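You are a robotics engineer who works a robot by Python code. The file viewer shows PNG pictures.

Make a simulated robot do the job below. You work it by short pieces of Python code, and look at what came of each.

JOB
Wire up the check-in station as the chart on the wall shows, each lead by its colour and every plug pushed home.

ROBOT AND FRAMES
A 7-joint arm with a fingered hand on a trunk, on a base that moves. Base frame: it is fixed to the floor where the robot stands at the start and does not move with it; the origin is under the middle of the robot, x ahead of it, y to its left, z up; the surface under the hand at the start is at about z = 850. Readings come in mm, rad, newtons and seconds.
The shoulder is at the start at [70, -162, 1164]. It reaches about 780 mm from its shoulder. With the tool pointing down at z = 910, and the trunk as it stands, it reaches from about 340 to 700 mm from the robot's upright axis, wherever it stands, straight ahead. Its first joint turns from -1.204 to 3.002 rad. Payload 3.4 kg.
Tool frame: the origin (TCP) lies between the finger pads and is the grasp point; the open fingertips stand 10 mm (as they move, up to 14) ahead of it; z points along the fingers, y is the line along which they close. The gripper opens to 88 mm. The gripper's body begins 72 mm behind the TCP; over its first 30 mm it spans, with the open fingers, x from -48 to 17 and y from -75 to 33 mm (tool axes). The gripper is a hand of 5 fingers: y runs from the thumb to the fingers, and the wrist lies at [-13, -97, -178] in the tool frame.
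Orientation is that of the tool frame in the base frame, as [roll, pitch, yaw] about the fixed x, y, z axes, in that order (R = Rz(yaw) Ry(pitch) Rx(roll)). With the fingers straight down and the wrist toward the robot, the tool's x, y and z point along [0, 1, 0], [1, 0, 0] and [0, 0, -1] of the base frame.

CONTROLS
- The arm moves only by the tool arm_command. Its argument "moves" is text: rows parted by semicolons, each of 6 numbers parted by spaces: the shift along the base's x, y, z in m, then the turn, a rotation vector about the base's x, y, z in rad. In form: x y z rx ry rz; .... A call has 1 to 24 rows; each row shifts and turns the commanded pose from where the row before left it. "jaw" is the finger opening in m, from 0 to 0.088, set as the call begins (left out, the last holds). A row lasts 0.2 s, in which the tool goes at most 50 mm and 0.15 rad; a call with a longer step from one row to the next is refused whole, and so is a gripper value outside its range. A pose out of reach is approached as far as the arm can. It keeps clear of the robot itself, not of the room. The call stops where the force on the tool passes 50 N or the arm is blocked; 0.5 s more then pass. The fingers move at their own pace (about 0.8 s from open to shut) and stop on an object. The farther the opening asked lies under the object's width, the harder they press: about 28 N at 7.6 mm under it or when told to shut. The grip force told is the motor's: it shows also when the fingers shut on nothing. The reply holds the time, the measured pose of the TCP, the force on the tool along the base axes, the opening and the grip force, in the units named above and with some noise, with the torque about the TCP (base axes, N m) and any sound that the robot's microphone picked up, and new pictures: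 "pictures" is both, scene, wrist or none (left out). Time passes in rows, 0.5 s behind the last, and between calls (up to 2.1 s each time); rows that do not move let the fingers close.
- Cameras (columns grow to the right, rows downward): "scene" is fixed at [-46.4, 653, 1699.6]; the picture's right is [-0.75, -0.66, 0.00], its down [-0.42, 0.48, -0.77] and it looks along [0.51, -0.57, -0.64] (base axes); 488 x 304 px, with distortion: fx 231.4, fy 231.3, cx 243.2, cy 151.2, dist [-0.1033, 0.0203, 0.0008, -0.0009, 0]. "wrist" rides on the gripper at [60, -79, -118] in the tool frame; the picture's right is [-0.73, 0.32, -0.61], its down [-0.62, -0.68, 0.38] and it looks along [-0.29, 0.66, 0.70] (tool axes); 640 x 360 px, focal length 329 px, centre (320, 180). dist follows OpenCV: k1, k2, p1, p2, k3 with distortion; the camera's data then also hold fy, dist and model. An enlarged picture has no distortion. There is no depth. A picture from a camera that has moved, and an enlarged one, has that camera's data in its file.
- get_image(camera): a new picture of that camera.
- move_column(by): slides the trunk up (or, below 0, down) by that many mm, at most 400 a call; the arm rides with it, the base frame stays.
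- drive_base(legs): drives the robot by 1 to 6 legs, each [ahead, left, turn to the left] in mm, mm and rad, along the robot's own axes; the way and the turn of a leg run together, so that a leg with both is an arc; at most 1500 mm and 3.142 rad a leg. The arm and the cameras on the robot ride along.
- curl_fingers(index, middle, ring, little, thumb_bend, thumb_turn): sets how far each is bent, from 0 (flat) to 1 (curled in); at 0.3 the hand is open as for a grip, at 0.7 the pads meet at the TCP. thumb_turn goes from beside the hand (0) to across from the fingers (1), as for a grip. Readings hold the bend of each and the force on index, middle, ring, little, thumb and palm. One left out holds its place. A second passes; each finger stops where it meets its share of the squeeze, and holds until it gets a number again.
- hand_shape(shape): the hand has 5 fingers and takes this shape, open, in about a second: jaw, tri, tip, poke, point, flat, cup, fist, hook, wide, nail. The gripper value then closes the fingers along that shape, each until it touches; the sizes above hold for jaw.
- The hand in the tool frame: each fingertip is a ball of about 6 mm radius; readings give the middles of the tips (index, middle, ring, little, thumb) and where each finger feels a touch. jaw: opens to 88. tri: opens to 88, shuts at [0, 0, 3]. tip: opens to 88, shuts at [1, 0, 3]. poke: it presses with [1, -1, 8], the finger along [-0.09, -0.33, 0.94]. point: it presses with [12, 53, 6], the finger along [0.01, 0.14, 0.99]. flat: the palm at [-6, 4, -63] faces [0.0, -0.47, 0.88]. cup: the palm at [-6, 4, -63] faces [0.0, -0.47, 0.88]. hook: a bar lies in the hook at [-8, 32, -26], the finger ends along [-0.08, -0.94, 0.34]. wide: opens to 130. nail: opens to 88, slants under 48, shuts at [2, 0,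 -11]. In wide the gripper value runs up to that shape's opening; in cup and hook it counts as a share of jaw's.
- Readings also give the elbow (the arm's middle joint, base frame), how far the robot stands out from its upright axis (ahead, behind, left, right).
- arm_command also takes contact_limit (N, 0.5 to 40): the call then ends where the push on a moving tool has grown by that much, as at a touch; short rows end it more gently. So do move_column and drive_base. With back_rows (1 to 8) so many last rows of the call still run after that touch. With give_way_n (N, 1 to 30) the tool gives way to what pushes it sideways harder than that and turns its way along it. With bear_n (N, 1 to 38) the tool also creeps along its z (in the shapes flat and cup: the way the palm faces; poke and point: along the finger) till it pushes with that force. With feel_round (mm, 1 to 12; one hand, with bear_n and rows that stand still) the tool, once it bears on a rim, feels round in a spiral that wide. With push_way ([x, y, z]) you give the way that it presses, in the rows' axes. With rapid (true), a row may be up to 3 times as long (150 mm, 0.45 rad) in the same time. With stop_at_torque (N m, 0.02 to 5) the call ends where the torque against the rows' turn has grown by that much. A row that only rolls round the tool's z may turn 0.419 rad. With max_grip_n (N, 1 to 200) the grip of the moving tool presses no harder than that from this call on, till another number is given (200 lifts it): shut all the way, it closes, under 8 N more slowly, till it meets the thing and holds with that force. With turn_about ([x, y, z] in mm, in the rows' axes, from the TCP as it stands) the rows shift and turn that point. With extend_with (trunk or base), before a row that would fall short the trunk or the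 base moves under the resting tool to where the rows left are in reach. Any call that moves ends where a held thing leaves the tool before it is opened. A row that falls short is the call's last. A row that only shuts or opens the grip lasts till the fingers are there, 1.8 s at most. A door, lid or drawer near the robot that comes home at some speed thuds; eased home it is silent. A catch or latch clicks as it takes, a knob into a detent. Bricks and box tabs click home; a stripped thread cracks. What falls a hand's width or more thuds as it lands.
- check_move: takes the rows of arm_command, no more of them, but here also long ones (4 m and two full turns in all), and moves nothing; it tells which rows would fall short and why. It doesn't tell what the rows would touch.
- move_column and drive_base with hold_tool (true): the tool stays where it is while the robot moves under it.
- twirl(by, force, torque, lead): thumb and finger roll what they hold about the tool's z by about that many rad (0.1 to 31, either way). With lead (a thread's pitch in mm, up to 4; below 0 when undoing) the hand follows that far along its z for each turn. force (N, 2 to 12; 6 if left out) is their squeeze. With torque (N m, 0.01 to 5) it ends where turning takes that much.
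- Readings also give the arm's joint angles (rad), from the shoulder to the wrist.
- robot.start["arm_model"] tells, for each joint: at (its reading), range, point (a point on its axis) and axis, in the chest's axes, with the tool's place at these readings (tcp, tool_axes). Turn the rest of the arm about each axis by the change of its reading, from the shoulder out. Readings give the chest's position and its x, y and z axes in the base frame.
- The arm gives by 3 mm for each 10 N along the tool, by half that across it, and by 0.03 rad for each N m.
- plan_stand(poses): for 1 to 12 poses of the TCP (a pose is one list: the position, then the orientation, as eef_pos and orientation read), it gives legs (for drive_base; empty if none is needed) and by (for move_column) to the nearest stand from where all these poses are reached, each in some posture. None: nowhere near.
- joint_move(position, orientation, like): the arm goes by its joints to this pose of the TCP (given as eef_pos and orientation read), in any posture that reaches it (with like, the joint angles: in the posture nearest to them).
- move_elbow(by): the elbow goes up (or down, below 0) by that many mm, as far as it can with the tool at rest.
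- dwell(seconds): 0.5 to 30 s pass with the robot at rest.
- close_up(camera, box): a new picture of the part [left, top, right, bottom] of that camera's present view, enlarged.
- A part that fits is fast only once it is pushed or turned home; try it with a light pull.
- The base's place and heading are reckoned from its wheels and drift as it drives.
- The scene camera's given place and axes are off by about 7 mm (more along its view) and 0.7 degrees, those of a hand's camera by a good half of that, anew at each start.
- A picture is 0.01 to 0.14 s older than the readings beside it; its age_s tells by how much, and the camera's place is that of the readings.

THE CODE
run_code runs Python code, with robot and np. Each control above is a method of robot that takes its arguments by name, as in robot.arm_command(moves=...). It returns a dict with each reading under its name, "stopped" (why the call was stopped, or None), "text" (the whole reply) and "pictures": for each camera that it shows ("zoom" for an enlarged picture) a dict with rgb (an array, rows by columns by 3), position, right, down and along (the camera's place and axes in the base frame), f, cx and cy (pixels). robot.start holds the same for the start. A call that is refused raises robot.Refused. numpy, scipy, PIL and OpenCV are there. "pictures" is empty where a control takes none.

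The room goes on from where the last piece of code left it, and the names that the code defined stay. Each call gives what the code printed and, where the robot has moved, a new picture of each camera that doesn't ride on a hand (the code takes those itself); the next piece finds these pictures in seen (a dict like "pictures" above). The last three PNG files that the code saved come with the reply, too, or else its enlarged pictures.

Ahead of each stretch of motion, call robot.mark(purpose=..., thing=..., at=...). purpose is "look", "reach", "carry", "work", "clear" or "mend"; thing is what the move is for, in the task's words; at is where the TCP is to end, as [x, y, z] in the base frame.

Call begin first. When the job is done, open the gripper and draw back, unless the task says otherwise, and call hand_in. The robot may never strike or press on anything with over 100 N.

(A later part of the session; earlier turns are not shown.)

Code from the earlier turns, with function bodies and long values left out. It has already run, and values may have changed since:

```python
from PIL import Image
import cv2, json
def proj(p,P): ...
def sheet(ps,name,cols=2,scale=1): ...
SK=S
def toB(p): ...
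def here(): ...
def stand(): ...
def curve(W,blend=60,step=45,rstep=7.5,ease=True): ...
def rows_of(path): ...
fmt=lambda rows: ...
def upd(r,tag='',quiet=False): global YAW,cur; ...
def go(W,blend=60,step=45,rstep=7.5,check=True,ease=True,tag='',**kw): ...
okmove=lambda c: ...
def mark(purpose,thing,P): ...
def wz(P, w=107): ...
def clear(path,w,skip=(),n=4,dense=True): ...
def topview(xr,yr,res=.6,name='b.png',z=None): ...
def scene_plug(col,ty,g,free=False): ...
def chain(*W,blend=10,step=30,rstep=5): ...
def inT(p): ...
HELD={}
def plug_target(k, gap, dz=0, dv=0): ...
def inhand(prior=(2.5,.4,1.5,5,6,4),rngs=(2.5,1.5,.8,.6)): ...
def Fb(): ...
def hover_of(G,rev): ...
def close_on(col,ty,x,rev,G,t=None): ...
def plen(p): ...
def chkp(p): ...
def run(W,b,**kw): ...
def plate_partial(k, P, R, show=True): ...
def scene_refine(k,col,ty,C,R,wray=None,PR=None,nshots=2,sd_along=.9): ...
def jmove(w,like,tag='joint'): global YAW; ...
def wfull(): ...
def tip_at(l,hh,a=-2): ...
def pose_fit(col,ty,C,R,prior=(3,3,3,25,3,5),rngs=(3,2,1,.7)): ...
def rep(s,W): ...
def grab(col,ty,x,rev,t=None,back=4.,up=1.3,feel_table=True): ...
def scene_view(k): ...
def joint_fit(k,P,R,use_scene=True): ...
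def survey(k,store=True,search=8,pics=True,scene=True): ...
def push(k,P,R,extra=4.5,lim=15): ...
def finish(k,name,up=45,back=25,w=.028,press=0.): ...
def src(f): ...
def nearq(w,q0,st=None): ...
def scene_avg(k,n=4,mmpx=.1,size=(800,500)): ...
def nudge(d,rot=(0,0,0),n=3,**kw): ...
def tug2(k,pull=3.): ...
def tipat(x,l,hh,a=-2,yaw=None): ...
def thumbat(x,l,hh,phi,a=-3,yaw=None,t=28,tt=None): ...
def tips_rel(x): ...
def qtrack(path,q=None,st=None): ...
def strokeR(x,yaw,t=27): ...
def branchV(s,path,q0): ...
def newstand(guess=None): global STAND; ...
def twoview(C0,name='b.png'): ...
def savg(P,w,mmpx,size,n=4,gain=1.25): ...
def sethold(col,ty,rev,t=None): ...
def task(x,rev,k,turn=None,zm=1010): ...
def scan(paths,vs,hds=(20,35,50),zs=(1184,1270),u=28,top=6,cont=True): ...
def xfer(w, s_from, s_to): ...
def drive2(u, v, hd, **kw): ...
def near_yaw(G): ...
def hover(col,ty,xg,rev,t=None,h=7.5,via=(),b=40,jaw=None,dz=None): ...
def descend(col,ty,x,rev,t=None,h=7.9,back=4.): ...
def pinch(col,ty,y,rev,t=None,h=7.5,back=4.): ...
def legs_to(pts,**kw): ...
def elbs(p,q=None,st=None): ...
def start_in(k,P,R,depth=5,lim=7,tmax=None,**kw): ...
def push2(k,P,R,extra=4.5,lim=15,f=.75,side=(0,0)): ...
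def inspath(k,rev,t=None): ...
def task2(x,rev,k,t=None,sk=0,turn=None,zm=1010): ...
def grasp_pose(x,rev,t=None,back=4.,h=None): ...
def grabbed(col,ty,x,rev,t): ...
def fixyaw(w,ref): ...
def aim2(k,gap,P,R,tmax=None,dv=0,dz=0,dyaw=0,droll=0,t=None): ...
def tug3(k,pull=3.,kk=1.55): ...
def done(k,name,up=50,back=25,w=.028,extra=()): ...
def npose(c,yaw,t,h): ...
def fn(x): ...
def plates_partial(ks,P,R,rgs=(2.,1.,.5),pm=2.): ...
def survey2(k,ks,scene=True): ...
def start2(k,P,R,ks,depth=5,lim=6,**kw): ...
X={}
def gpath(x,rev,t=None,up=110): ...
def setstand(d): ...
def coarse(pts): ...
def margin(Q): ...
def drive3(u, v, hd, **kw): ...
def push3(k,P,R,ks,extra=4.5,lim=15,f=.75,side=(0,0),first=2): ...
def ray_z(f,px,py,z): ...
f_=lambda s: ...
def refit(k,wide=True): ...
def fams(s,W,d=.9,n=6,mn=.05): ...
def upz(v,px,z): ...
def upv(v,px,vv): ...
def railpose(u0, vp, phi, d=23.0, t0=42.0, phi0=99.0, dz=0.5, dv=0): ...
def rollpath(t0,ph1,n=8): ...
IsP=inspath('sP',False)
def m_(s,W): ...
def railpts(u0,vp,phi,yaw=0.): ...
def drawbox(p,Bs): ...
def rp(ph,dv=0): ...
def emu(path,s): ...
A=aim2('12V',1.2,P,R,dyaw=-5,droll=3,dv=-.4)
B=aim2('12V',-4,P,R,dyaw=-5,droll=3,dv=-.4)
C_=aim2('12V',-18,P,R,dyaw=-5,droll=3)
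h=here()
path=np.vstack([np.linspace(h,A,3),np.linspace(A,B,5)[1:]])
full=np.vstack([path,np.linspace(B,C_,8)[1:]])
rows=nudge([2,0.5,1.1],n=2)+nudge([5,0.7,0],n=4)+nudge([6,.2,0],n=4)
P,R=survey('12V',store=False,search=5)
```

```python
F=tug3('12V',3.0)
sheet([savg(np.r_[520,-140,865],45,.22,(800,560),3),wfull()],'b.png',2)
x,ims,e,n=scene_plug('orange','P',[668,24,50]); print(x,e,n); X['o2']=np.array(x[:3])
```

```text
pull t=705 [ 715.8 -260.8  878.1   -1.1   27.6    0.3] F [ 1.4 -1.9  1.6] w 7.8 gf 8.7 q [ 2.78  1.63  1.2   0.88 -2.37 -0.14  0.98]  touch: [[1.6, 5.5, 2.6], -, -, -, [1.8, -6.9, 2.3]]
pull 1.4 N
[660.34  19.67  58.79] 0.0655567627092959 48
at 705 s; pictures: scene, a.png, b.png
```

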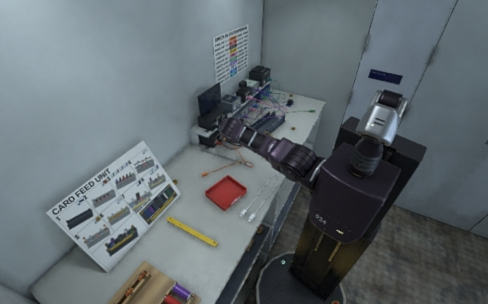

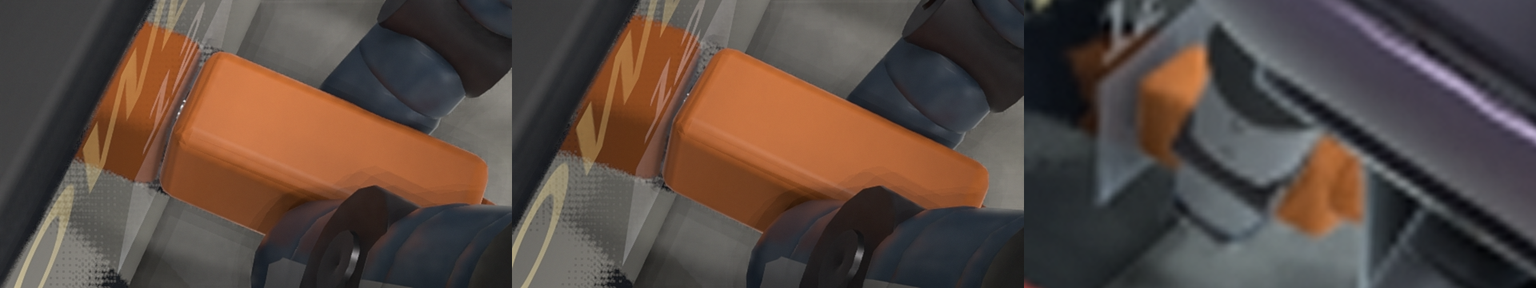

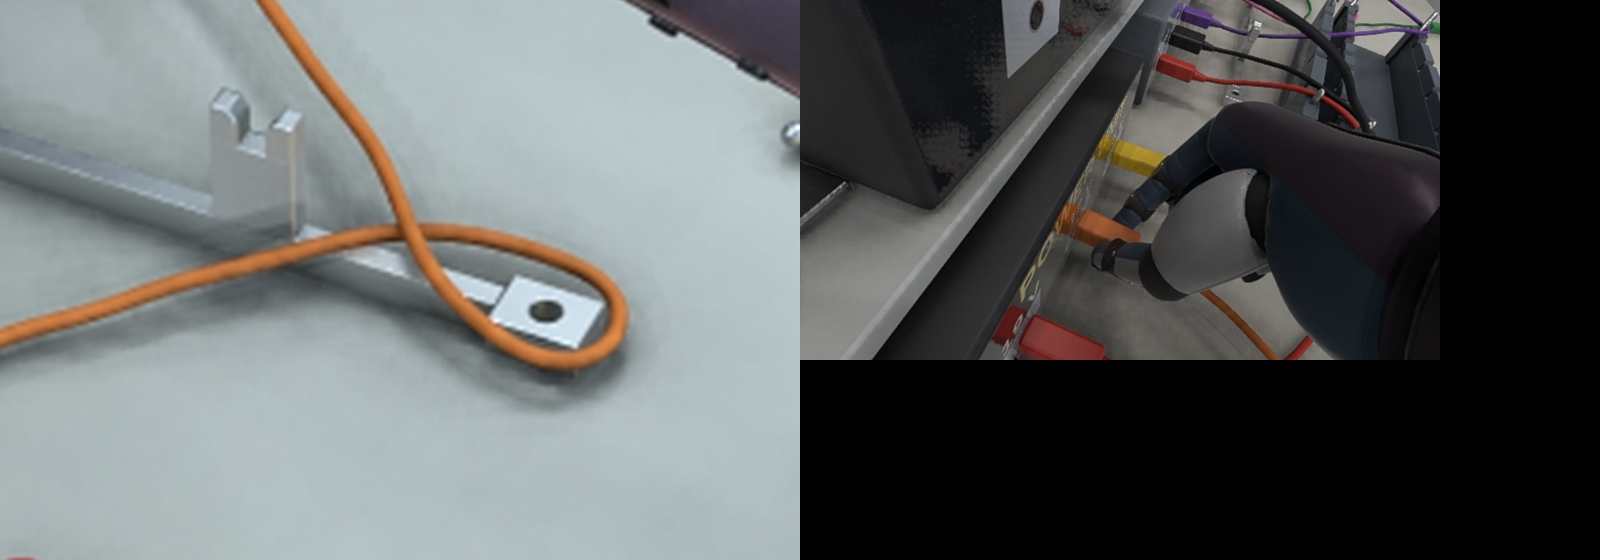

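```python
h=here(); G2=near_yaw(grasp_pose(X['o2'],False,30,h=7.4)); H2=hover_of(G2,False)
Wa=[h+[-1,0,14,0,0,0],h+[-35,0,70,0,0,0],np.r_[660,-120,985,32,30,0],H2]
Wb=[G2+[-2,-2,50,0,0,0],np.r_[600,-30,1000,48,30,0],np.r_[545,-150,1060,28,30,0],np.r_[560,-285,1070,8,30,0],IsP[0]+[-35,-8,30,0,0,0],*IsP]
pa=curve([h]+Wa,45,45,7.8); print(clear(pa[2:],25,n=3),clear([G2],25,n=3))
print(chkp(np.vstack([pa,G2]))[:300]); print(chkp(np.vstack([h]+Wa+[G2]+Wb))[:300])
Q,E=elbs(chain(*np.vstack([h]+Wa+[G2]+Wb))); print(Q[::6].round(1))
```

```text
[(39.0, 'index', 'plugsV'), (39.7, 'ttip', 'pu'), (40.1, 'itip', 'pu')] [(15.6, 'curl', 'table'), (44.0, 'palm', 'table'), (47.5, 'thumb', 'tray')]
every row is in reach
every row is in reach
[[ 2.8  1.7  1.2  0.8 -2.4 -0.2  1.1]
 [ 2.5  1.2  1.4  1.6 -0.7 -0.5 -0.9]
 [ 2.4  1.2  1.6  1.8 -0.6 -0.9 -1.5]
 [ 2.4  1.1  1.8  1.9 -0.6 -1.  -1.7]
 [ 2.5  1.   1.3  2.2 -0.8 -1.1 -1.3]
 [ 2.6  1.3  0.9  1.8 -0.9 -1.  -0.7]
 [ 2.6  1.3  1.2  1.3 -1.5 -0.3  0.1]]
at 705 s; pictures: scene
```

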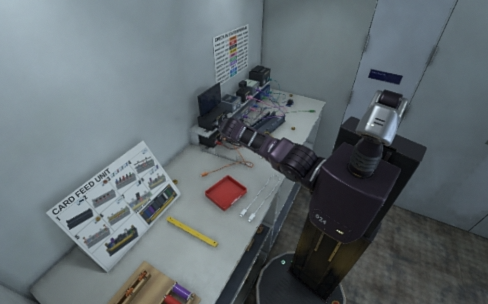

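```python
done('12V','orange plug',up=70,back=35,w=.028); cv2.imwrite('a.png',cv2.imread('b.png'))
x,ims,e,n=scene_plug('orange','P',X['o2']); print(x,e,n); X['o2']=np.array(x[:3])
x=hover('orange','P',X['o2'],False,t=30,h=7.4,via=[np.r_[660,-120,985,32,30,0]],b=45,jaw=.028)
```

```text
release t=709 [ 679.9 -262.3  947.8   -1.1   27.5    0.4] F [ 0.8 -0.1  0.7] w 28.0 gf 0.1 q [ 2.63  1.39  1.25  1.28 -1.3  -0.23 -0.12]  
plates ['sP']
hand by picture - by reading [ 0.87  1.16 -1.11] [ 0.17 -0.12  0.03] rms 0.5
12V body front - plate [-0.71  0.42 -0.22] rpy [ 3.59 -0.28 -3.66] err 0.013 n 185
[660.62  19.63  58.76] 0.05684627616863543 48
every row is in reach [(51.6, 'curl', 'table'), (51.9, 'index', 'plugsV')] [(15.6, 'curl', 'table'), (44.0, 'palm', 'table')]
hover t=712 [644.1  -5.  897.3  58.9  30.    0. ] F [-0.3  0.8  0.1] w 28.0 gf 0.0 q [ 2.3   1.22  1.89  1.84 -0.58 -1.02 -1.74]  
plug [658.93  18.84  58.41] z -0.4 tilt [0.18 0.55] err 0.016 n 154
moved by [-1.69 -0.79 -0.35]
at 712 s; pictures: scene, a.png, b.png
```

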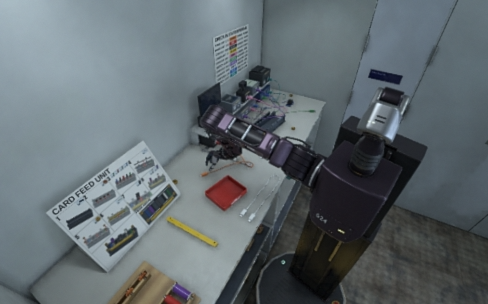

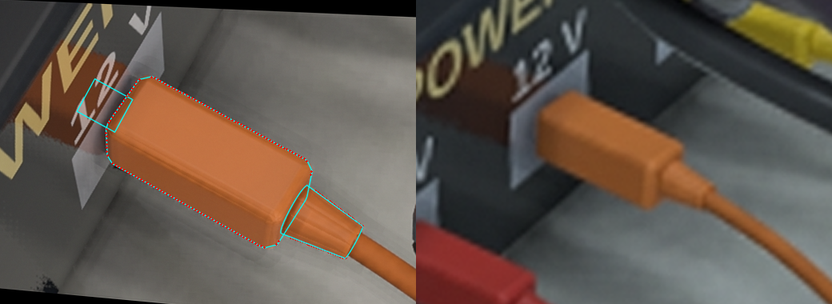

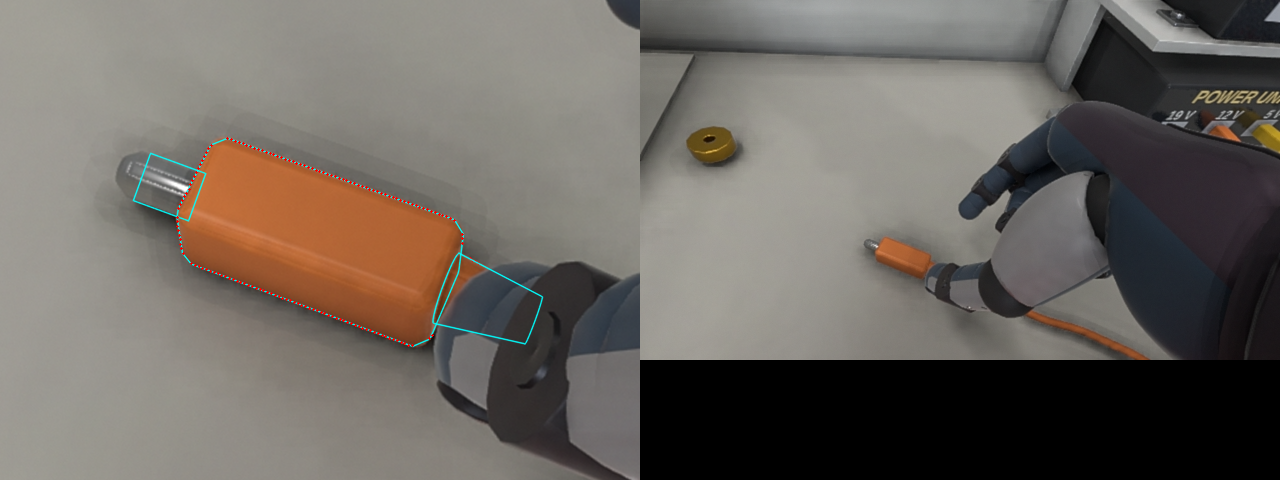

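```python
for t in (35,25,20): print(t,clear(inspath('sP',False,t),8,n=3))
y,G=descend('orange','P',x,False,t=35,h=8.1,back=5); cv2.imwrite('a.png',cv2.imread('b.png'))
assert np.abs(np.array(y[:2])-x[:2]).max()<2.5
pinch('orange','P',y,False,t=35,h=7.2,back=5.5)
```

```text
35 [(7.2, 'itip', 'upper'), (7.2, 'ttip', 'upper'), (8.9, 'index', 'upper')]
25 [(7.2, 'itip', 'upper'), (7.3, 'ttip', 'upper'), (8.2, 'index', 'upper')]
20 [(7.3, 'itip', 'upper'), (7.3, 'ttip', 'upper'), (7.9, 'index', 'upper')]
down t=713 [656.9  15.4 862.9  58.6  35.2   0.1] F [0.3 0.3 0.1] w 28.0 gf 0.2 q [ 2.33  1.34  2.01  1.73 -0.53 -1.   -1.83]  
plug [660.32  19.4   58.43] z -0.2 tilt [0.02 0.42] err 0.017 n 124
index [ -2.8 -18.9   8.7] thumb [-4.1 22.   9.8]
grip t=714 [656.7  12.  861.3  58.   35.1   0.3] F [0.1 0.8 0.8] w 8.1 gf 17.5 q [ 2.33  1.35  2.01  1.73 -0.53 -1.   -1.83]  mean force: [-0.05, -0.03, 0.46] | touch: [[2.0, 4.2, 3.2], -, -, -, [-0.4, -6.4, 2.1]]
in hand: ball [-5.76  0.38  1.82] rpy [-1.89  0.71  5.31] scale 0.5 sd [0.12 0.34 0.58 1.01 0.79 0.5 ] err 0.017 n 127
in hand: ball [-5.09 -0.13  1.23] rpy [-0.94  1.03  3.73] scale -0.2 sd [0.1  0.34 0.6  1.08 0.78 0.5 ] err 0.018 n 122
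[1.8, 7.9, 2.9] [0.5, -11.2, 2.0]
at 715 s; pictures: scene, a.png, b.png
```

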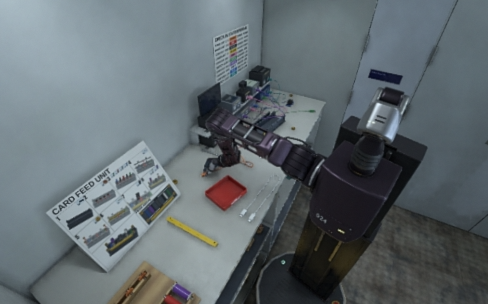

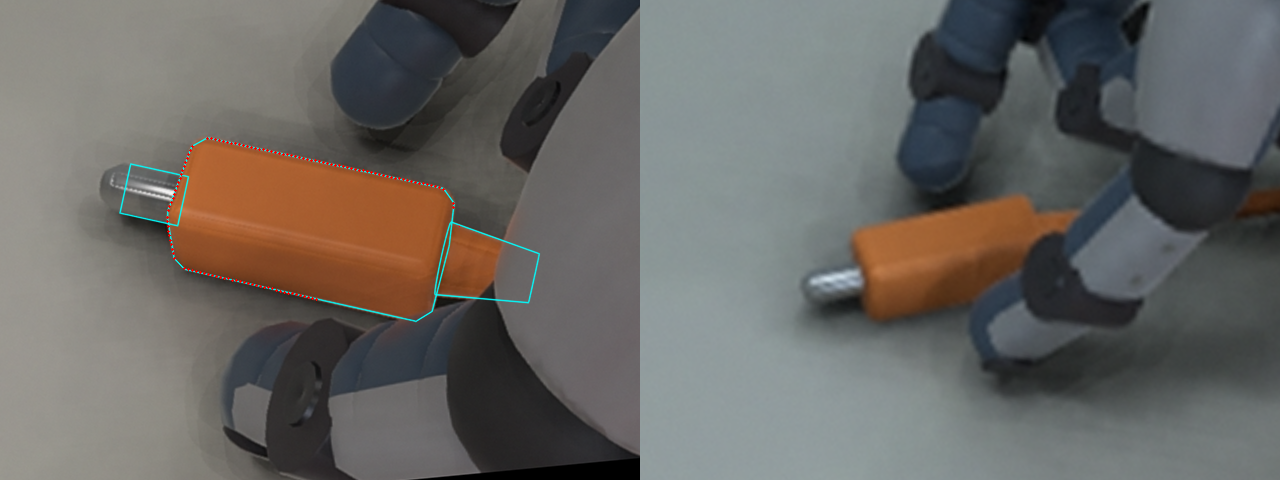

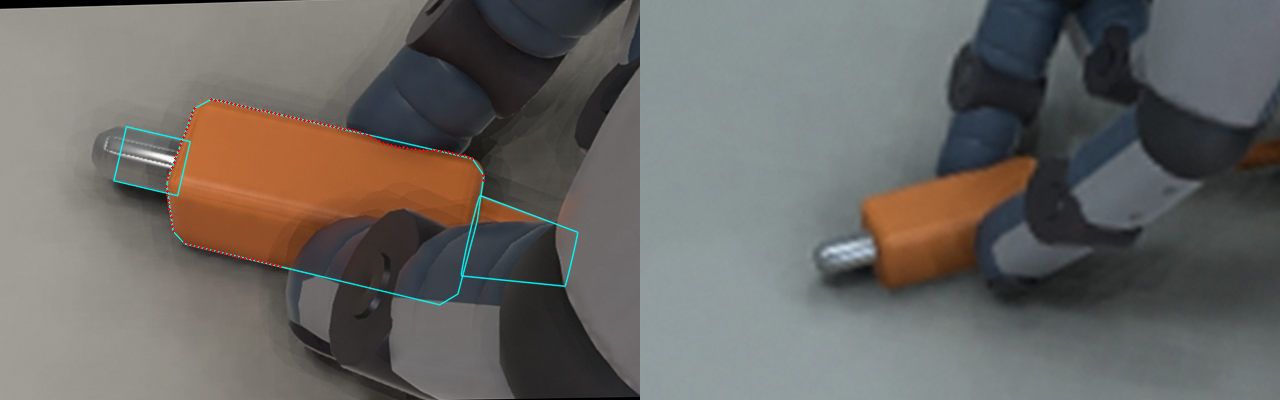

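```python
h=here(); E=plug_target('sP',24,22); E[3]=-1; print(E)
Wb=[h+[-2,-2,50,0,0,0],np.r_[590,-30,990,50,35,0],np.r_[530,-140,1040,30,35,0],np.r_[535,-255,1050,14,35,0]]
full=curve([h]+Wb+[E+[-40,-10,25,0,0,0],E],50,45,7.8); print(chkp(np.vstack([full,plug_target('sP',-15)]))[:200],clear(full[3:],8,n=2))
mark('carry','orange plug to the screen power socket',plug_target('sP',-9.5)); run(Wb,50,tag='carry')
sheet([savg(np.r_[560,-190,880],70,.36,(800,560),1),wfull()],'b.png',2)
```

```text
[ 699.19 -252.05  996.58   -1.     36.      0.97]
every row is in reach [(46.5, 'ttip', 'upper'), (46.9, 'itip', 'upper')]
carry t=718 [ 535.3 -256.3 1050.1   14.2   35.    -0.4] F [ 0.5  0.1 -0.2] w 6.8 gf 17.8 q [ 2.53  1.34  0.91  1.97 -0.71 -1.22 -0.86]  touch: [[0.8, 5.4, 3.6], -, -, -, [0.0, -7.4, 2.4]]
at 718 s; pictures: scene, b.png
```

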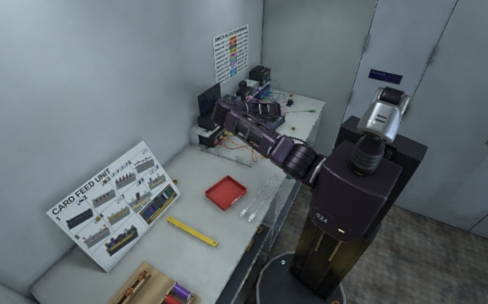

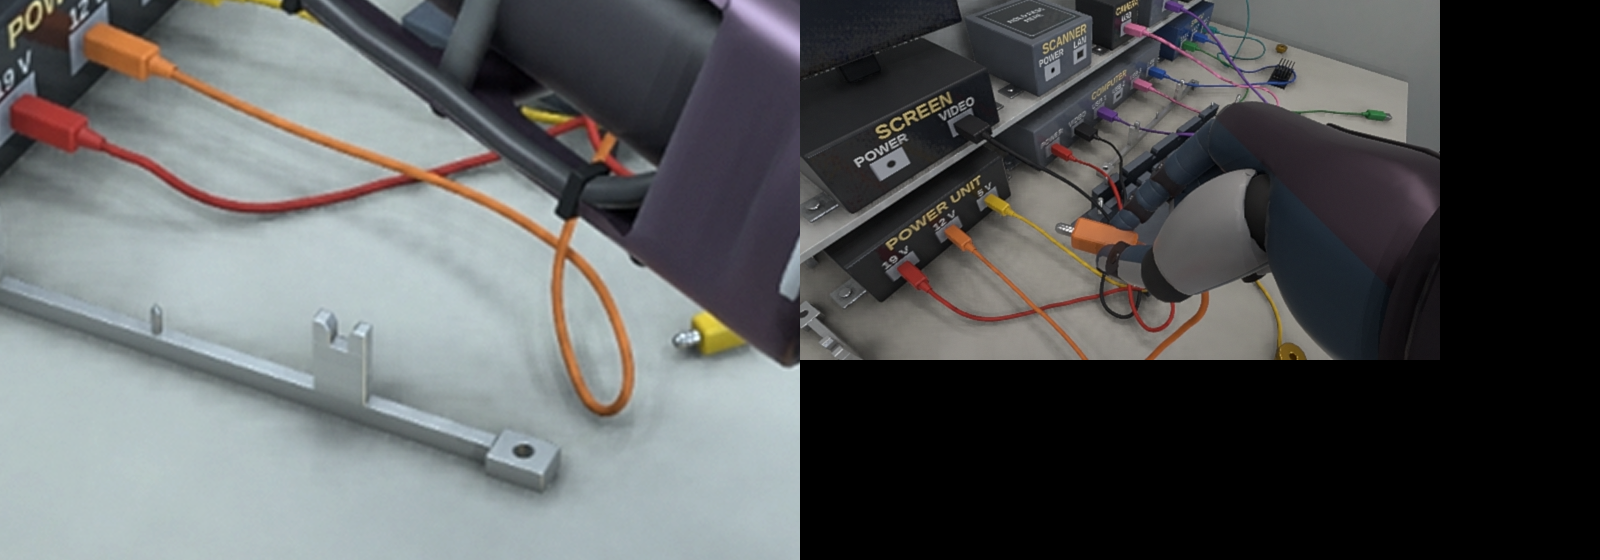

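```python
E[4]=33; run([E+[-45,-10,25,2,0,0],E],40,tag='carry')
inhand(prior=(2.5,.4,1.5,5,12,12),rngs=(4,2.5,1.5,.8,.6)); P,R=survey('sP')
```

```text
carry t=720 [ 697.2 -251.6  994.1   -1.    32.8    1.1] F [ 1.2 -0.9 -1.1] w 6.8 gf 17.8 q [ 2.67  1.3   1.2   1.34 -1.17 -0.26 -0.22]  touch: [[0.4, 4.8, 2.8], -, -, -, [-0.3, -6.8, 2.6]]
in hand: ball [-5.61 -0.08  1.52] rpy [ 0.31 -1.08  2.96] scale 0.0 sd [0.11 0.34 0.58 1.22 0.82 0.53] err 0.025 n 124
in hand: ball [-5.62 -0.03  1.61] rpy [ 0.36 -1.23  3.02] scale 0.0 sd [0.1  0.35 0.57 1.21 0.83 0.55] err 0.027 n 125
plates ['sP']
hand by picture - by reading [0.43 0.22 0.03] [-0.01 -0.13  0.08] rms 0.6
nose - socket [-25.56   1.69  18.35] plug rpy [1.5  0.82 2.09]
tips [0.9, 8.2, 3.0] [0.5, -11.2, 2.0]
at 720 s; pictures: scene, b.png
```

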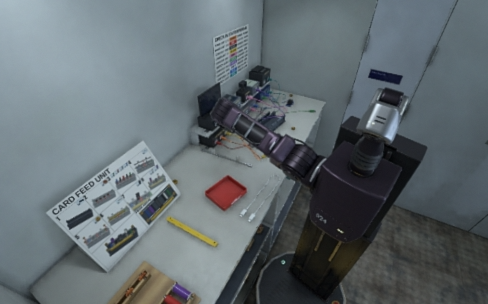

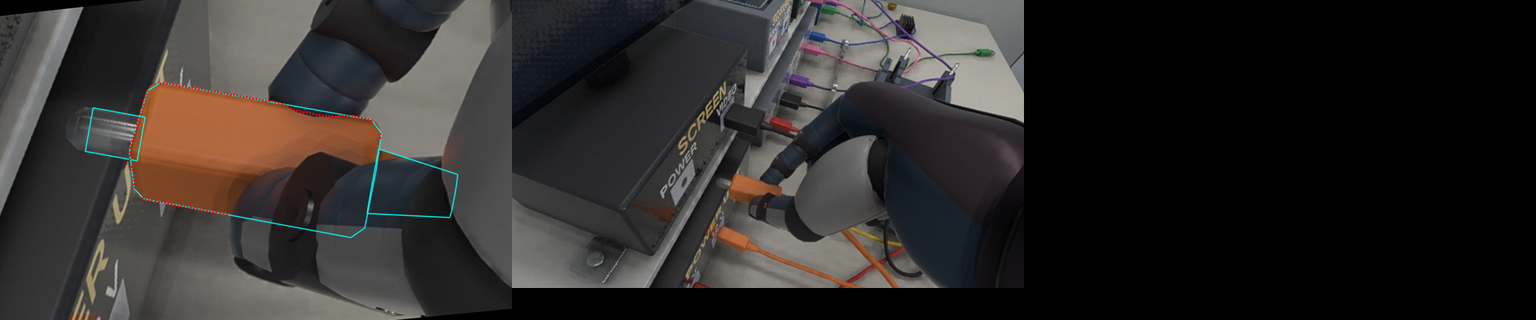

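```python
A=aim2('sP',3.2,P,R,dyaw=1); full=np.vstack([curve([here(),A+[-5,0,4,0,0,0],A],8,12,5),aim2('sP',-6,P,R,dyaw=1),aim2('sP',-16,P,R,dyaw=1)]); print(A,chkp(full)[:200]); print(qtrack(full)[-3:].round(2))
assert okmove(chkp(full))
go([A+[-5,0,4,0,0,0],A],blend=8,step=12,tag='line up'); P,R=refit('sP')
```

```text
[ 719.47 -252.59  975.34   -2.1    33.65   -0.38] every row is in reach
[[ 2.75  1.39  1.19  1.13 -1.59 -0.14  0.22]
 [ 2.69  1.42  1.22  1.07 -1.83 -0.16  0.49]
 [ 2.58  1.45  1.3   1.   -2.01 -0.2   0.71]]
line up t=721 [ 721.5 -253.3  976.7   -2.1   34.1   -0.3] F [-1.   1.4  0.3] w 6.8 gf 17.8 q [ 2.55  1.38  1.35  1.18 -1.32 -0.17 -0.  ]  touch: [[0.7, 5.3, 2.9], -, -, -, [0.4, -7.4, 2.3]]
in hand: ball [-5.92 -0.04  1.82] rpy [ 2.74 -1.63  2.23] scale 0.2 sd [0.12 0.35 0.57 1.76 0.81 0.55] err 0.032 n 126
in hand: ball [-6.1   0.    1.93] rpy [ 3.27 -1.64  2.81] scale 0.3 sd [0.12 0.35 0.53 1.81 0.76 0.55] err 0.032 n 127
plates ['sP']
hand by picture - by reading [ 0.75  1.4  -1.08] [ 0.03 -0.03  0.08] rms 0.7
nose - socket [-0.36  0.08  0.34] plug rpy [ 2.99 -0.8   0.77]
joint: change [-0.01  0.01 -0.   -0.05  0.01 -0.05] scale 0.3 grow 0.05 dP [-0.01  0.01 -0.02] n 127 8
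nose - socket [-0.38  0.07  0.31] plug rpy [ 2.94 -0.79  0.72]
tips [0.9, 8.2, 3.0] [0.5, -10.6, 2.1]
at 722 s; pictures: scene, b.png
```

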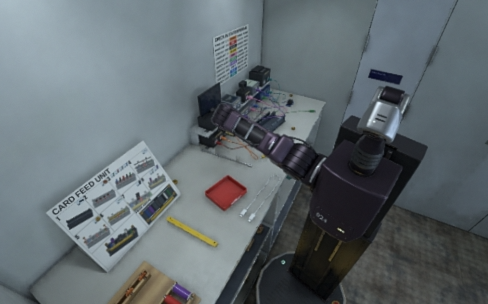

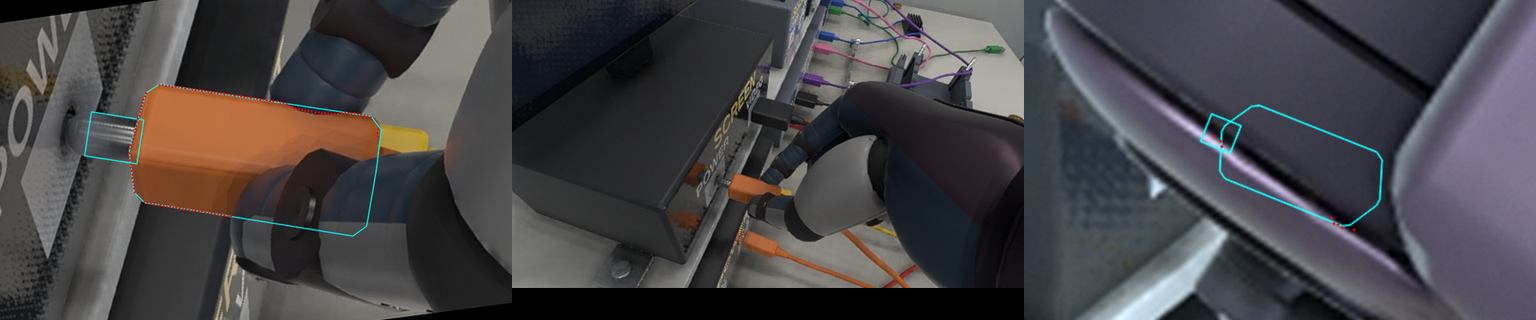

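```python
mark('work','orange plug into the screen power socket',plug_target('sP',-9.5))
upd(robot.arm_command(moves=fmt(nudge([5,.3,0],n=4)),contact_limit=5),'start'); P,R=survey('sP',store=False,search=5,scene=False)
```

```text
start t=723 [ 723.8 -252.7  977.8   -2.1   34.    -0.4] F [-3.7  0.4  0.1] w 6.8 gf 17.5 q [ 2.56  1.39  1.34  1.16 -1.42 -0.16  0.09]  touch: [[1.1, 5.3, 3.5], -, -, -, [0.5, -7.8, 1.6]]
in hand: ball [-5.51  0.07  1.56] rpy [ 2.99 -0.58  3.93] scale -0.1 sd [0.09 0.35 0.52 1.47 0.77 0.57] err 0.038 n 125
plates ['sP']
hand by picture - by reading [ 1.12  0.18 -1.72] [ 0.01 -0.04  0.07] rms 0.7
nose - socket [1.75 0.12 0.33] plug rpy [2.68 0.31 1.89]
tips [0.9, 8.2, 3.0] [0.2, -10.9, 2.5]
at 723 s; pictures: scene, b.png
```

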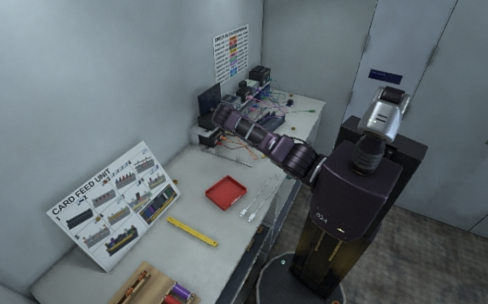

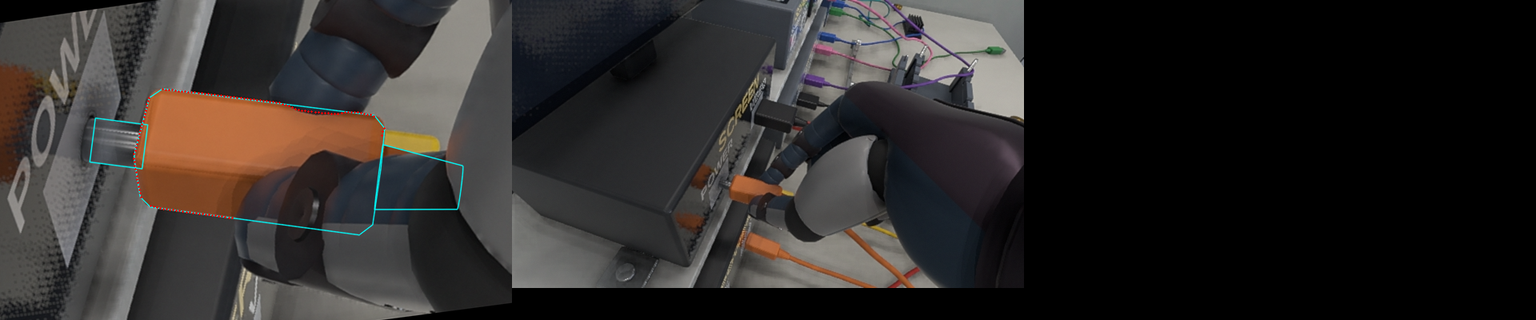

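```python
rows=nudge([2,1.1,-.2],n=2)+nudge([5,0.7,0],n=4)+nudge([6,.2,0],n=4)
upd(robot.arm_command(moves=fmt(rows),contact_limit=11),'push'); P,R=survey('sP',store=False,search=5,scene=False)
```

```text
push t=726 [ 733.4 -250.2  976.1   -2.5   33.9   -0.4] F [-12.9  -0.6   1.4] w 6.3 gf 18.5 q [ 2.48  1.42  1.4   1.09 -1.78 -0.16  0.48]  touch: [[0.6, 5.8, 3.0], -, -, -, [-1.2, -5.9, 2.0]] | heard: snap
in hand: ball [-4.18  0.08  0.68] rpy [ 1.48 -1.91  2.82] scale -0.5 sd [0.12 0.36 0.52 1.9  0.73 0.52] err 0.019 n 119
plates []
hand by picture - by reading [-0.29 -0.27 -0.63] [ 0.   -0.1   0.03] rms 0.0
partial plate [14, 18, 8, 24] [ 0.89 -0.47 -0.23 -0.36  0.61 -0.04] sd [0.16 0.37 0.64]
nose - socket [8.95 0.62 1.03] plug rpy [ 1.06 -0.85  0.38]
tips [0.9, 8.2, 3.0] [-0.5, -10.5, 1.8]
at 726 s; pictures: scene, b.png
```

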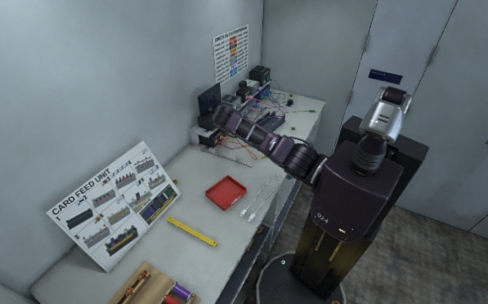

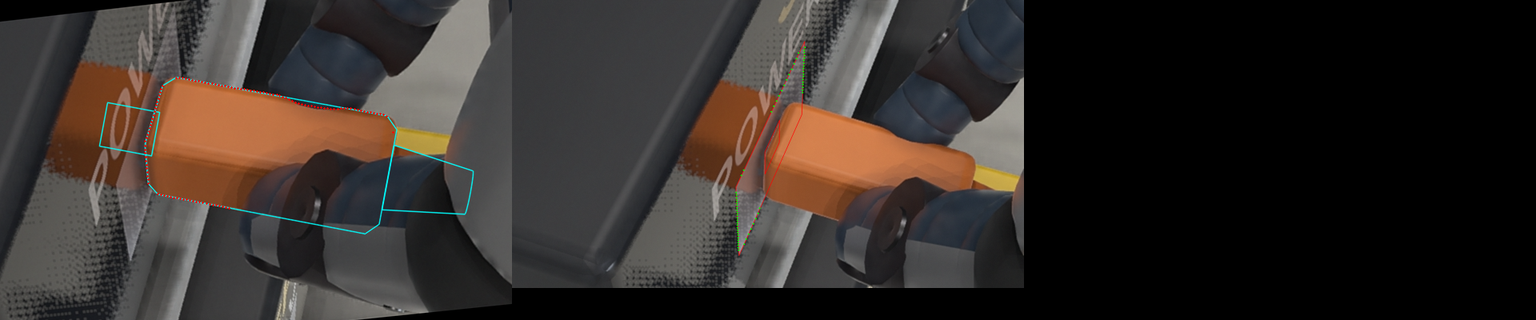

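```python
def tug4(k,pull=3.,kk=1.55):
    a=wz(SK[k]-[10,0,0],107); F=Fb(); d=(-F[0]+pull)/kk
    upd(robot.arm_command(moves=fmt(nudge([-d,-.06*d*(not HELD['rev']),0],n=3))),'pull'); F=Fb()
    if F[0]<1.0: upd(robot.arm_command(moves=fmt(nudge([-(pull-F[0])/2.2,0,0],n=1))),'pull'); F=Fb()
    b=wz(SK[k]-[10,0,0],107); print('pull %.1f N'%F[0]); sheet([a,b,savg(SK[k]-[18,0,0],25,.1,(640,360),3)],'a.png',3,.8); return F
F=tug4('sP',3.0)
topview((280,800),(-1080,200),res=.85,name='b.png')
```

```text
pull t=727 [ 730.6 -249.9  976.    -2.3   34.1   -0.3] F [ 1.  -1.2  1.3] w 6.3 gf 18.0 q [ 2.56  1.39  1.35  1.14 -1.52 -0.15  0.2 ]  touch: [[0.4, 6.5, 3.6], -, -, -, [0.8, -5.4, 2.0]]
pull t=727 [ 730.  -250.   975.5   -2.    34.    -0.4] F [ 2.9 -0.6  0.5] w 6.3 gf 18.0 q [ 2.57  1.39  1.34  1.14 -1.5  -0.15  0.17]  touch: [[1.2, 5.5, 1.9], -, -, -, [1.8, -6.3, 2.0]]
pull 2.9 N
at 727 s; pictures: scene, a.png, b.png
```

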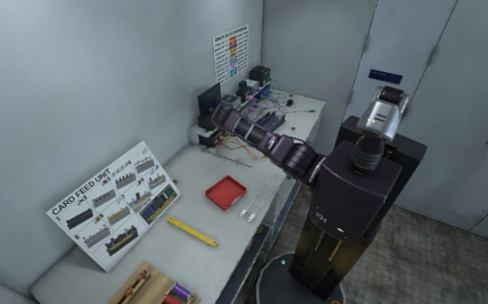

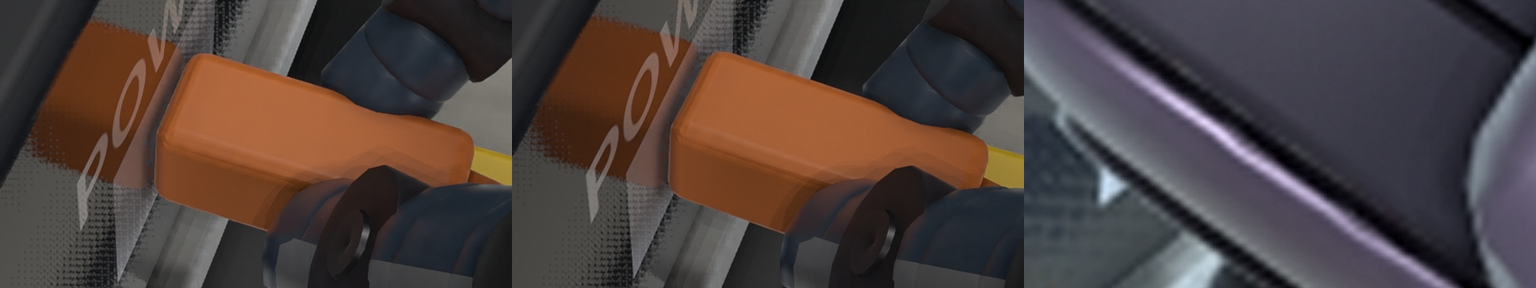

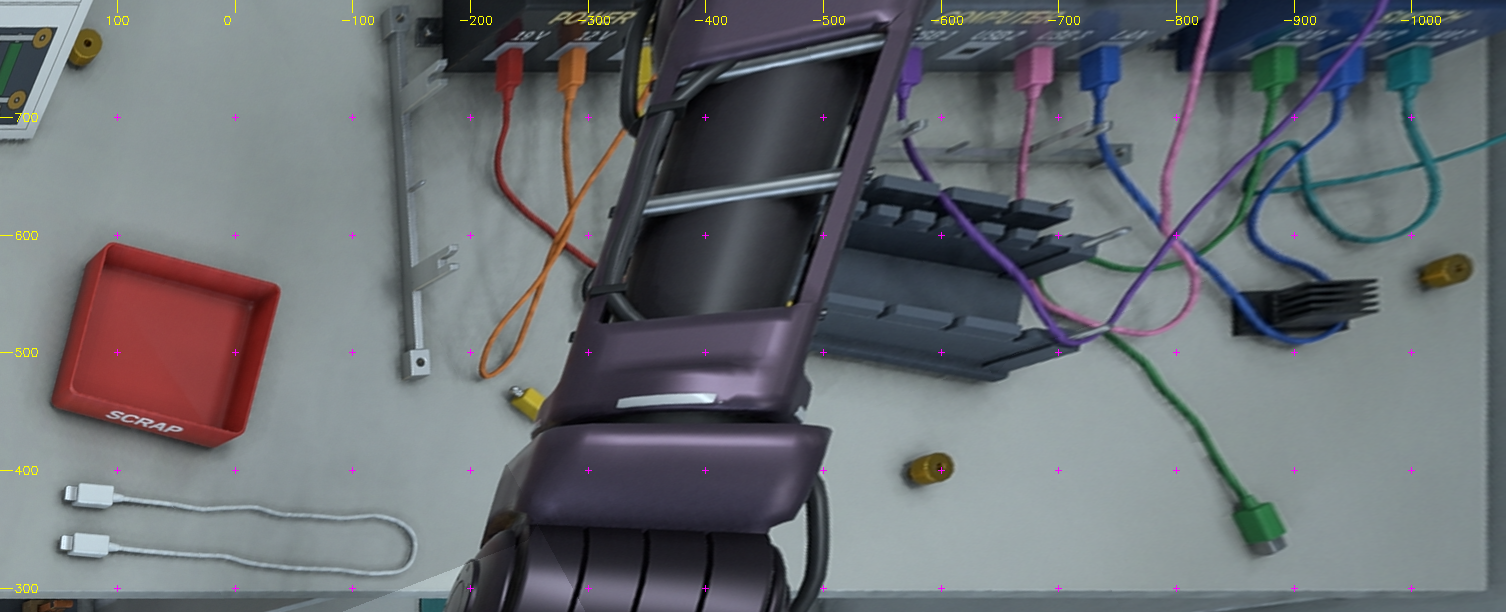

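```python
for k in ('w1','w2'):
    x,ims,e,n=scene_plug('white','U',X[k]); print(k,x[:3],e,n)
Gw=gpath(X['w1'],False,up=60); IpU=inspath('pU',False); IU2=inspath('U2',False)
print(clear(Gw,30,n=3),clear(IpU,13,n=3),clear(IU2,13,n=4))
st=stand()
for z in (1225,1300,1380,1440):
    print(z); fams((st[0],st[1],st[2],z),Gw,n=4)
for v in (-780,-700,-620,-540,-460):
    print(v,' | '.join('%d: '%hd+' '.join(m_((18,v,hd,z),IpU) for z in (1225,1300,1380)) for hd in (30,45,60,75)))
```

```text
w1 [377.75 123.71  85.2 ] 0.05061223564861199 46
w2 [335.89 127.53  85.1 ] 0.044575146310272123 46
[(11.6, 'curl', 'tray'), (15.6, 'curl', 'table'), (21.2, 'index', 'tray')] [(7.1, 'itip', 'printer'), (7.2, 'ttip', 'printer'), (8.5, 'index', 'printer')] [(8.2, 'itip', 'comp'), (8.3, 'ttip', 'comp'), (9.6, 'index', 'comp'), (10.5, 'thumb', 'comp')]
1225
   none
1300
    [-1.1 -0.3  0.7  2.3  0.5 -0.5  0.8] m 0.09 elb [  50. -111. 1135.]
    [-1.1 -0.3  0.7  2.3 -2.6  0.5 -2.3] m 0.08 elb [  50. -111. 1135.]
1380
    [-1.  -0.2  0.6  2.   0.4 -0.3  0.8] m 0.16 elb [  74. -101. 1187.]
    [-1.   1.  -0.6  2.   2.2  1.2  0.1] m 0.12 elb [ 392.  -90. 1261.]
    [-1.1 -0.1  0.4  2.  -0.4 -0.3  1.7] m 0.08 elb [ 118. -136. 1210.]
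    [-0.9 -0.3  0.7  2.  -2.6  0.3 -2.5] m 0.08 elb [  65.  -90. 1181.]
1440
    [-0.8  0.8 -0.7  1.7  2.2  1.1  0.1] m 0.26 elb [ 365.  -84. 1276.]
    [-0.9 -0.1  0.5  1.7 -0.3 -0.1  1.5] m 0.26 elb [ 110.  -99. 1228.]
    [-0.9 -0.1  0.5  1.7  2.5  0.1 -1.2] m 0.24 elb [ 120. -106. 1232.]
    [-1.   0.1  0.3  1.7 -1.  -0.3  2.5] m 0.18 elb [ 154. -125. 1244.]
-780 30: 0.24 0.25 0.30 | 45: 0.45 0.45 0.47 | 60: 0.71 0.68 0.66 | 75: 0.72 0.64 0.63
-700 30: 0.36 0.37 0.39 | 45: 0.59 0.58 0.59 | 60: 0.75 0.71 0.70 | 75: 0.67 0.63 0.76
-620 30: 0.51 0.50 0.53 | 45: 0.76 0.74 0.74 | 60: 0.73 0.67 0.67 | 75: 0.82 0.52 0.50
-540 30: 0.67 0.68 0.41 | 45: 0.76 0.74 0.53 | 60: 0.65 0.72 0.25 | 75: 0.79 0.36   - 
-460 30: 0.77 0.47   -  | 45: 0.74 0.46   -  | 60: 0.53   -    -  | 75:   -    -    -
at 727 s; pictures: 3416_zoom.png, 3417_zoom.png
```

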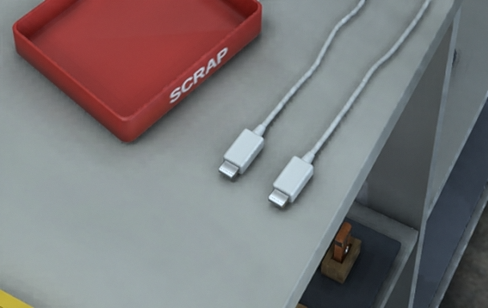

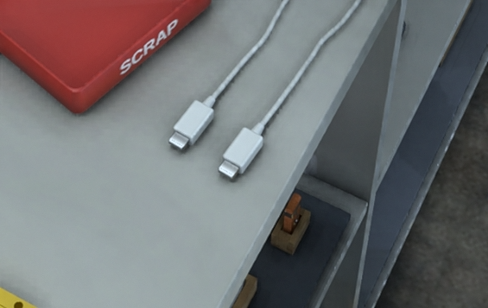

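```python
def wpath(s1,s2):
    P1=[Gw[0],Gw[1],Gw[1]+[0,0,45,0,0,0],np.r_[398,30,925,45,30,0],np.r_[402,-90,920,0,30,0]]
    P2=[np.r_[402,-940,925,0,30,0],np.r_[530,-930,1060,0,30,0],IpU[0]+[-35,0,35,0,0,0],*IpU]
    return P1,P2,P1+[xfer(w,s2,s1) for w in P2]
res=[]
for z in (1300,1380):
  for hd in (40,55,70):
    for v1 in (-120,-220,-320):
        s1=(18,v1,hd,z); P1,_,_=wpath(s1,s1); a=rep(s1,P1); row=[]
        for v2 in (-560,-640,-720):
            row.append(m_(s1,wpath(s1,(18,v2,hd,z))[2]))
        print(z,hd,v1,a,row)
```

```text
1300 40 -120 (-0.11, [1.5, 0.2, -2.7, 2.1, 0.3, -1.5, -2.8]) ['-0.15', '-0.14', '-0.14']
1300 40 -220 (-0.01, [1.5, -0.0, -2.6, 1.8, 0.5, -1.3, -2.9]) ['-0.23', '-0.23', '-0.24']
1300 40 -320 (-0.02, [1.5, -0.3, -2.6, 1.3, -2.3, 1.0, 0.1]) ['-0.27', '-0.30', '-0.31']
1300 55 -120 (-0.16, [-0.3, -0.4, 0.2, 2.2, -0.4, -1.0, 0.8]) ['-0.15', '-0.15', '-0.15']
1300 55 -220 (-0.05, [1.5, 0.3, -2.6, 1.9, 0.5, -1.4, -2.8]) ['-0.20', '-0.20', '-0.21']
1300 55 -320 (-0.0, [1.5, 0.1, -2.5, 1.6, -2.4, 1.2, 0.2]) ['-0.26', '-0.27', '-0.26']
1300 70 -120 (-0.13, [1.3, -0.5, 2.6, 2.3, 0.4, -1.2, -1.2]) ['-0.13', '-0.13', '-0.13']
1300 70 -220 (-0.11, [1.5, 0.5, -2.7, 2.1, 0.4, -1.5, -2.7]) ['-0.19', '-0.17', '-0.17']
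1300 70 -320 (-0.02, [1.5, 0.4, -2.6, 1.8, 0.6, -1.3, -2.9]) ['-0.18', '-0.18', '-0.18']
1380 40 -120 (-0.05, [1.0, 0.5, -2.2, 1.8, -0.0, -1.4, 3.0]) ['-0.05', '-0.05', '-0.05']
1380 40 -220 (-0.01, [1.3, -0.0, -2.5, 1.5, 0.4, -1.2, -3.0]) ['-0.13', '-0.13', '-0.13']
1380 40 -320 (-0.03, [1.2, -0.3, -2.6, 1.0, -2.4, 1.0, -0.0]) ['-0.20', '-0.12', '-0.20']
1380 55 -120 (-0.06, [0.6, 0.8, -1.7, 1.9, -0.2, -1.5, 2.9]) ['-0.05', '-0.05', '-0.06']
1380 55 -220 (-0.03, [1.3, 0.2, -2.6, 1.7, 0.4, -1.3, -2.8]) ['-0.12', '-0.12', '-0.12']
1380 55 -320 (0.01, [1.3, 0.0, -2.5, 1.3, -2.5, 1.1, 0.1]) ['-0.16', '-0.15', '-0.13']
1380 70 -120 (-0.05, [0.1, 1.0, -1.2, 2.0, -0.3, -1.5, 2.9]) ['  - ', '-0.05', '-0.04']
1380 70 -220 (-0.05, [1.3, 0.5, -2.6, 1.8, 0.3, -1.4, -2.6]) ['  - ', '-0.10', '-0.05']
1380 70 -320 (0.04, [1.3, 0.3, -2.5, 1.5, 0.5, -1.2, -2.8]) ['  - ', '-0.10', '-0.12']
at 727 s; pictures: none, as the robot has not moved
```

```python
def wp2(s1,yt=10):
    s2=(18,-680,s1[2],s1[3]); P1=[Gw[0],Gw[1],Gw[1]+[0,0,45,0,0,0],np.r_[402,60,925,yt,30,0]]
    return P1,P1+[xfer(w,s2,s1) for w in [IpU[0]+[-35,0,50,0,0,0],*IpU]]
out=[]
for u in (-200,-130,-60,18):
  for v in (0,120,240,360):
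    for hd in (35,55,75):
      for z in (1225,1320):
        s1=(u,v,hd,z); a=rep(s1,wp2(s1)[0])
        if a is not None and a[0]>.12:
            b=rep(s1,wp2(s1)[1]); out.append((-1 if b is None else b[0],s1,a,b))
out.sort(key=lambda o:-o[0])
for o in out[:16]: print(o[1:])
```

```text
((-200, 360, 55, 1320), (0.4, [-0.7, 0.6, 1.1, 1.1, 1.7, -0.8, -0.4]), (0.4, [-0.7, 0.6, 1.1, 1.1, 1.7, -0.8, -0.4]))
((-200, 360, 35, 1320), (0.39, [-0.7, 1.1, 0.2, 1.2, 2.4, -0.3, -0.5]), (0.39, [-0.7, 1.1, 0.2, 1.2, 2.4, -0.3, -0.5]))
((-200, 240, 75, 1320), (0.37, [-0.8, 0.2, 1.3, 1.3, 1.4, -0.8, -0.1]), (0.37, [-0.8, 0.2, 1.3, 1.3, 1.4, -0.8, -0.1]))
((-200, 360, 75, 1320), (0.35, [-0.8, 0.5, 1.6, 0.6, 1.6, -1.1, -0.7]), (0.35, [-0.8, 0.5, 1.6, 0.6, 1.6, -1.1, -0.7]))
((-200, 240, 55, 1320), (0.35, [-0.8, 0.6, 0.8, 1.5, 1.3, -0.5, 0.2]), (0.34, [-0.8, 0.6, 0.8, 1.5, 1.3, -0.5, 0.2]))
((-130, 360, 55, 1320), (0.34, [-0.8, 0.3, 1.2, 1.3, 1.6, -0.9, -0.4]), (0.34, [-0.8, 0.3, 1.2, 1.3, 1.6, -0.9, -0.4]))
((-200, 240, 55, 1225), (0.45, [-0.0, 1.9, -1.5, 1.8, -1.2, -0.8, -2.2]), (0.32, [2.3, 1.2, 2.1, 1.8, -1.1, -1.1, -2.0]))
((-130, 360, 75, 1320), (0.33, [-0.8, 0.2, 1.7, 1.0, 1.6, -1.1, -0.6]), (0.31, [-0.8, 0.2, 1.6, 1.0, 1.7, -1.0, -0.6]))
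((-130, 360, 35, 1320), (0.3, [-0.8, 0.8, 0.6, 1.5, 1.7, -0.5, -0.1]), (0.3, [-0.8, 0.8, 0.6, 1.5, 1.7, -0.5, -0.1]))
((-200, 0, 75, 1320), (0.29, [-0.9, 0.6, 0.6, 1.8, 0.3, -0.6, 1.6]), (0.29, [-0.8, 0.6, 0.6, 1.8, 0.3, -0.6, 1.5]))
((-200, 240, 35, 1320), (0.3, [-0.4, 1.3, -0.4, 1.5, -0.3, -0.2, 2.5]), (0.29, [-0.4, 1.3, -0.4, 1.5, -0.3, -0.2, 2.5]))
((-200, 120, 75, 1320), (0.28, [-0.8, 0.3, 1.0, 1.6, 1.0, -0.6, 0.6]), (0.28, [-0.8, 0.3, 1.0, 1.6, 1.0, -0.6, 0.6]))
((-200, 120, 55, 1320), (0.27, [-0.9, 0.9, 0.3, 1.7, 0.2, -0.4, 1.8]), (0.27, [-0.9, 0.9, 0.3, 1.7, 0.2, -0.4, 1.8]))
((-130, 240, 75, 1320), (0.25, [-0.9, 0.0, 1.3, 1.6, 1.5, -0.7, -0.1]), (0.25, [-0.9, 0.0, 1.3, 1.6, 1.5, -0.7, -0.1]))
((-60, 360, 75, 1320), (0.27, [-0.8, -0.0, 1.6, 1.2, 1.7, -1.1, -0.6]), (0.23, [-0.9, -0.0, 1.5, 1.2, 1.8, -1.0, -0.6]))
((-200, 120, 75, 1225), (0.38, [0.5, 2.0, -2.1, 1.9, -1.0, -0.8, -2.4]), (0.22, [2.4, 1.2, 1.8, 1.9, -0.9, -1.2, -2.0]))
at 727 s; pictures: none, as the robot has not moved
```

```python
p=toB(robot.get_image(camera='scene')['pictures']['scene']); im=cv2.resize(p['rgb'],None,fx=2.5,fy=2.5,interpolation=cv2.INTER_CUBIC)
for u,col in ((-500,(255,0,0)),(-230,(0,255,0)),(40,(0,255,255))):
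    for v in range(-1050,400,50):
        uv=proj(p,np.array([u,v,0.]))*2.5; cv2.circle(im,(int(uv[0]),int(uv[1])),3,col,-1)
Image.fromarray(im).save('a.png')
for s1 in [(-200,90,75,1225),(-240,90,75,1225),(-240,150,75,1225),(-240,150,65,1225),(-200,200,65,1225),(-240,200,60,1225)]:
    print(s1); fams(s1,wp2(s1)[1],n=3,mn=.12)
```

```text
(-200, 90, 75, 1225)
    [ 2.4  1.2  1.9  2.  -0.8 -1.2 -2.1] m 0.26 elb [ 277.  107. 1285.]
(-240, 90, 75, 1225)
    [ 2.4  1.2  1.9  1.8 -0.9 -1.  -2. ] m 0.36 elb [ 236.   99. 1286.]
(-240, 150, 75, 1225)
    [ 2.3  1.3  1.8  1.7 -1.  -1.2 -1.8] m 0.26 elb [ 239.  144. 1263.]
(-240, 150, 65, 1225)
    [ 2.4  1.2  2.   1.8 -1.  -1.  -2. ] m 0.34 elb [ 233.   90. 1289.]
(-200, 200, 65, 1225)
    [ 2.5  1.2  1.8  1.8 -1.  -1.1 -2. ] m 0.28 elb [ 269.  116. 1281.]
(-240, 200, 60, 1225)
    [ 2.4  1.2  2.   1.7 -1.1 -1.  -2. ] m 0.34 elb [ 226.   98. 1285.]
at 727 s; pictures: a.png
```

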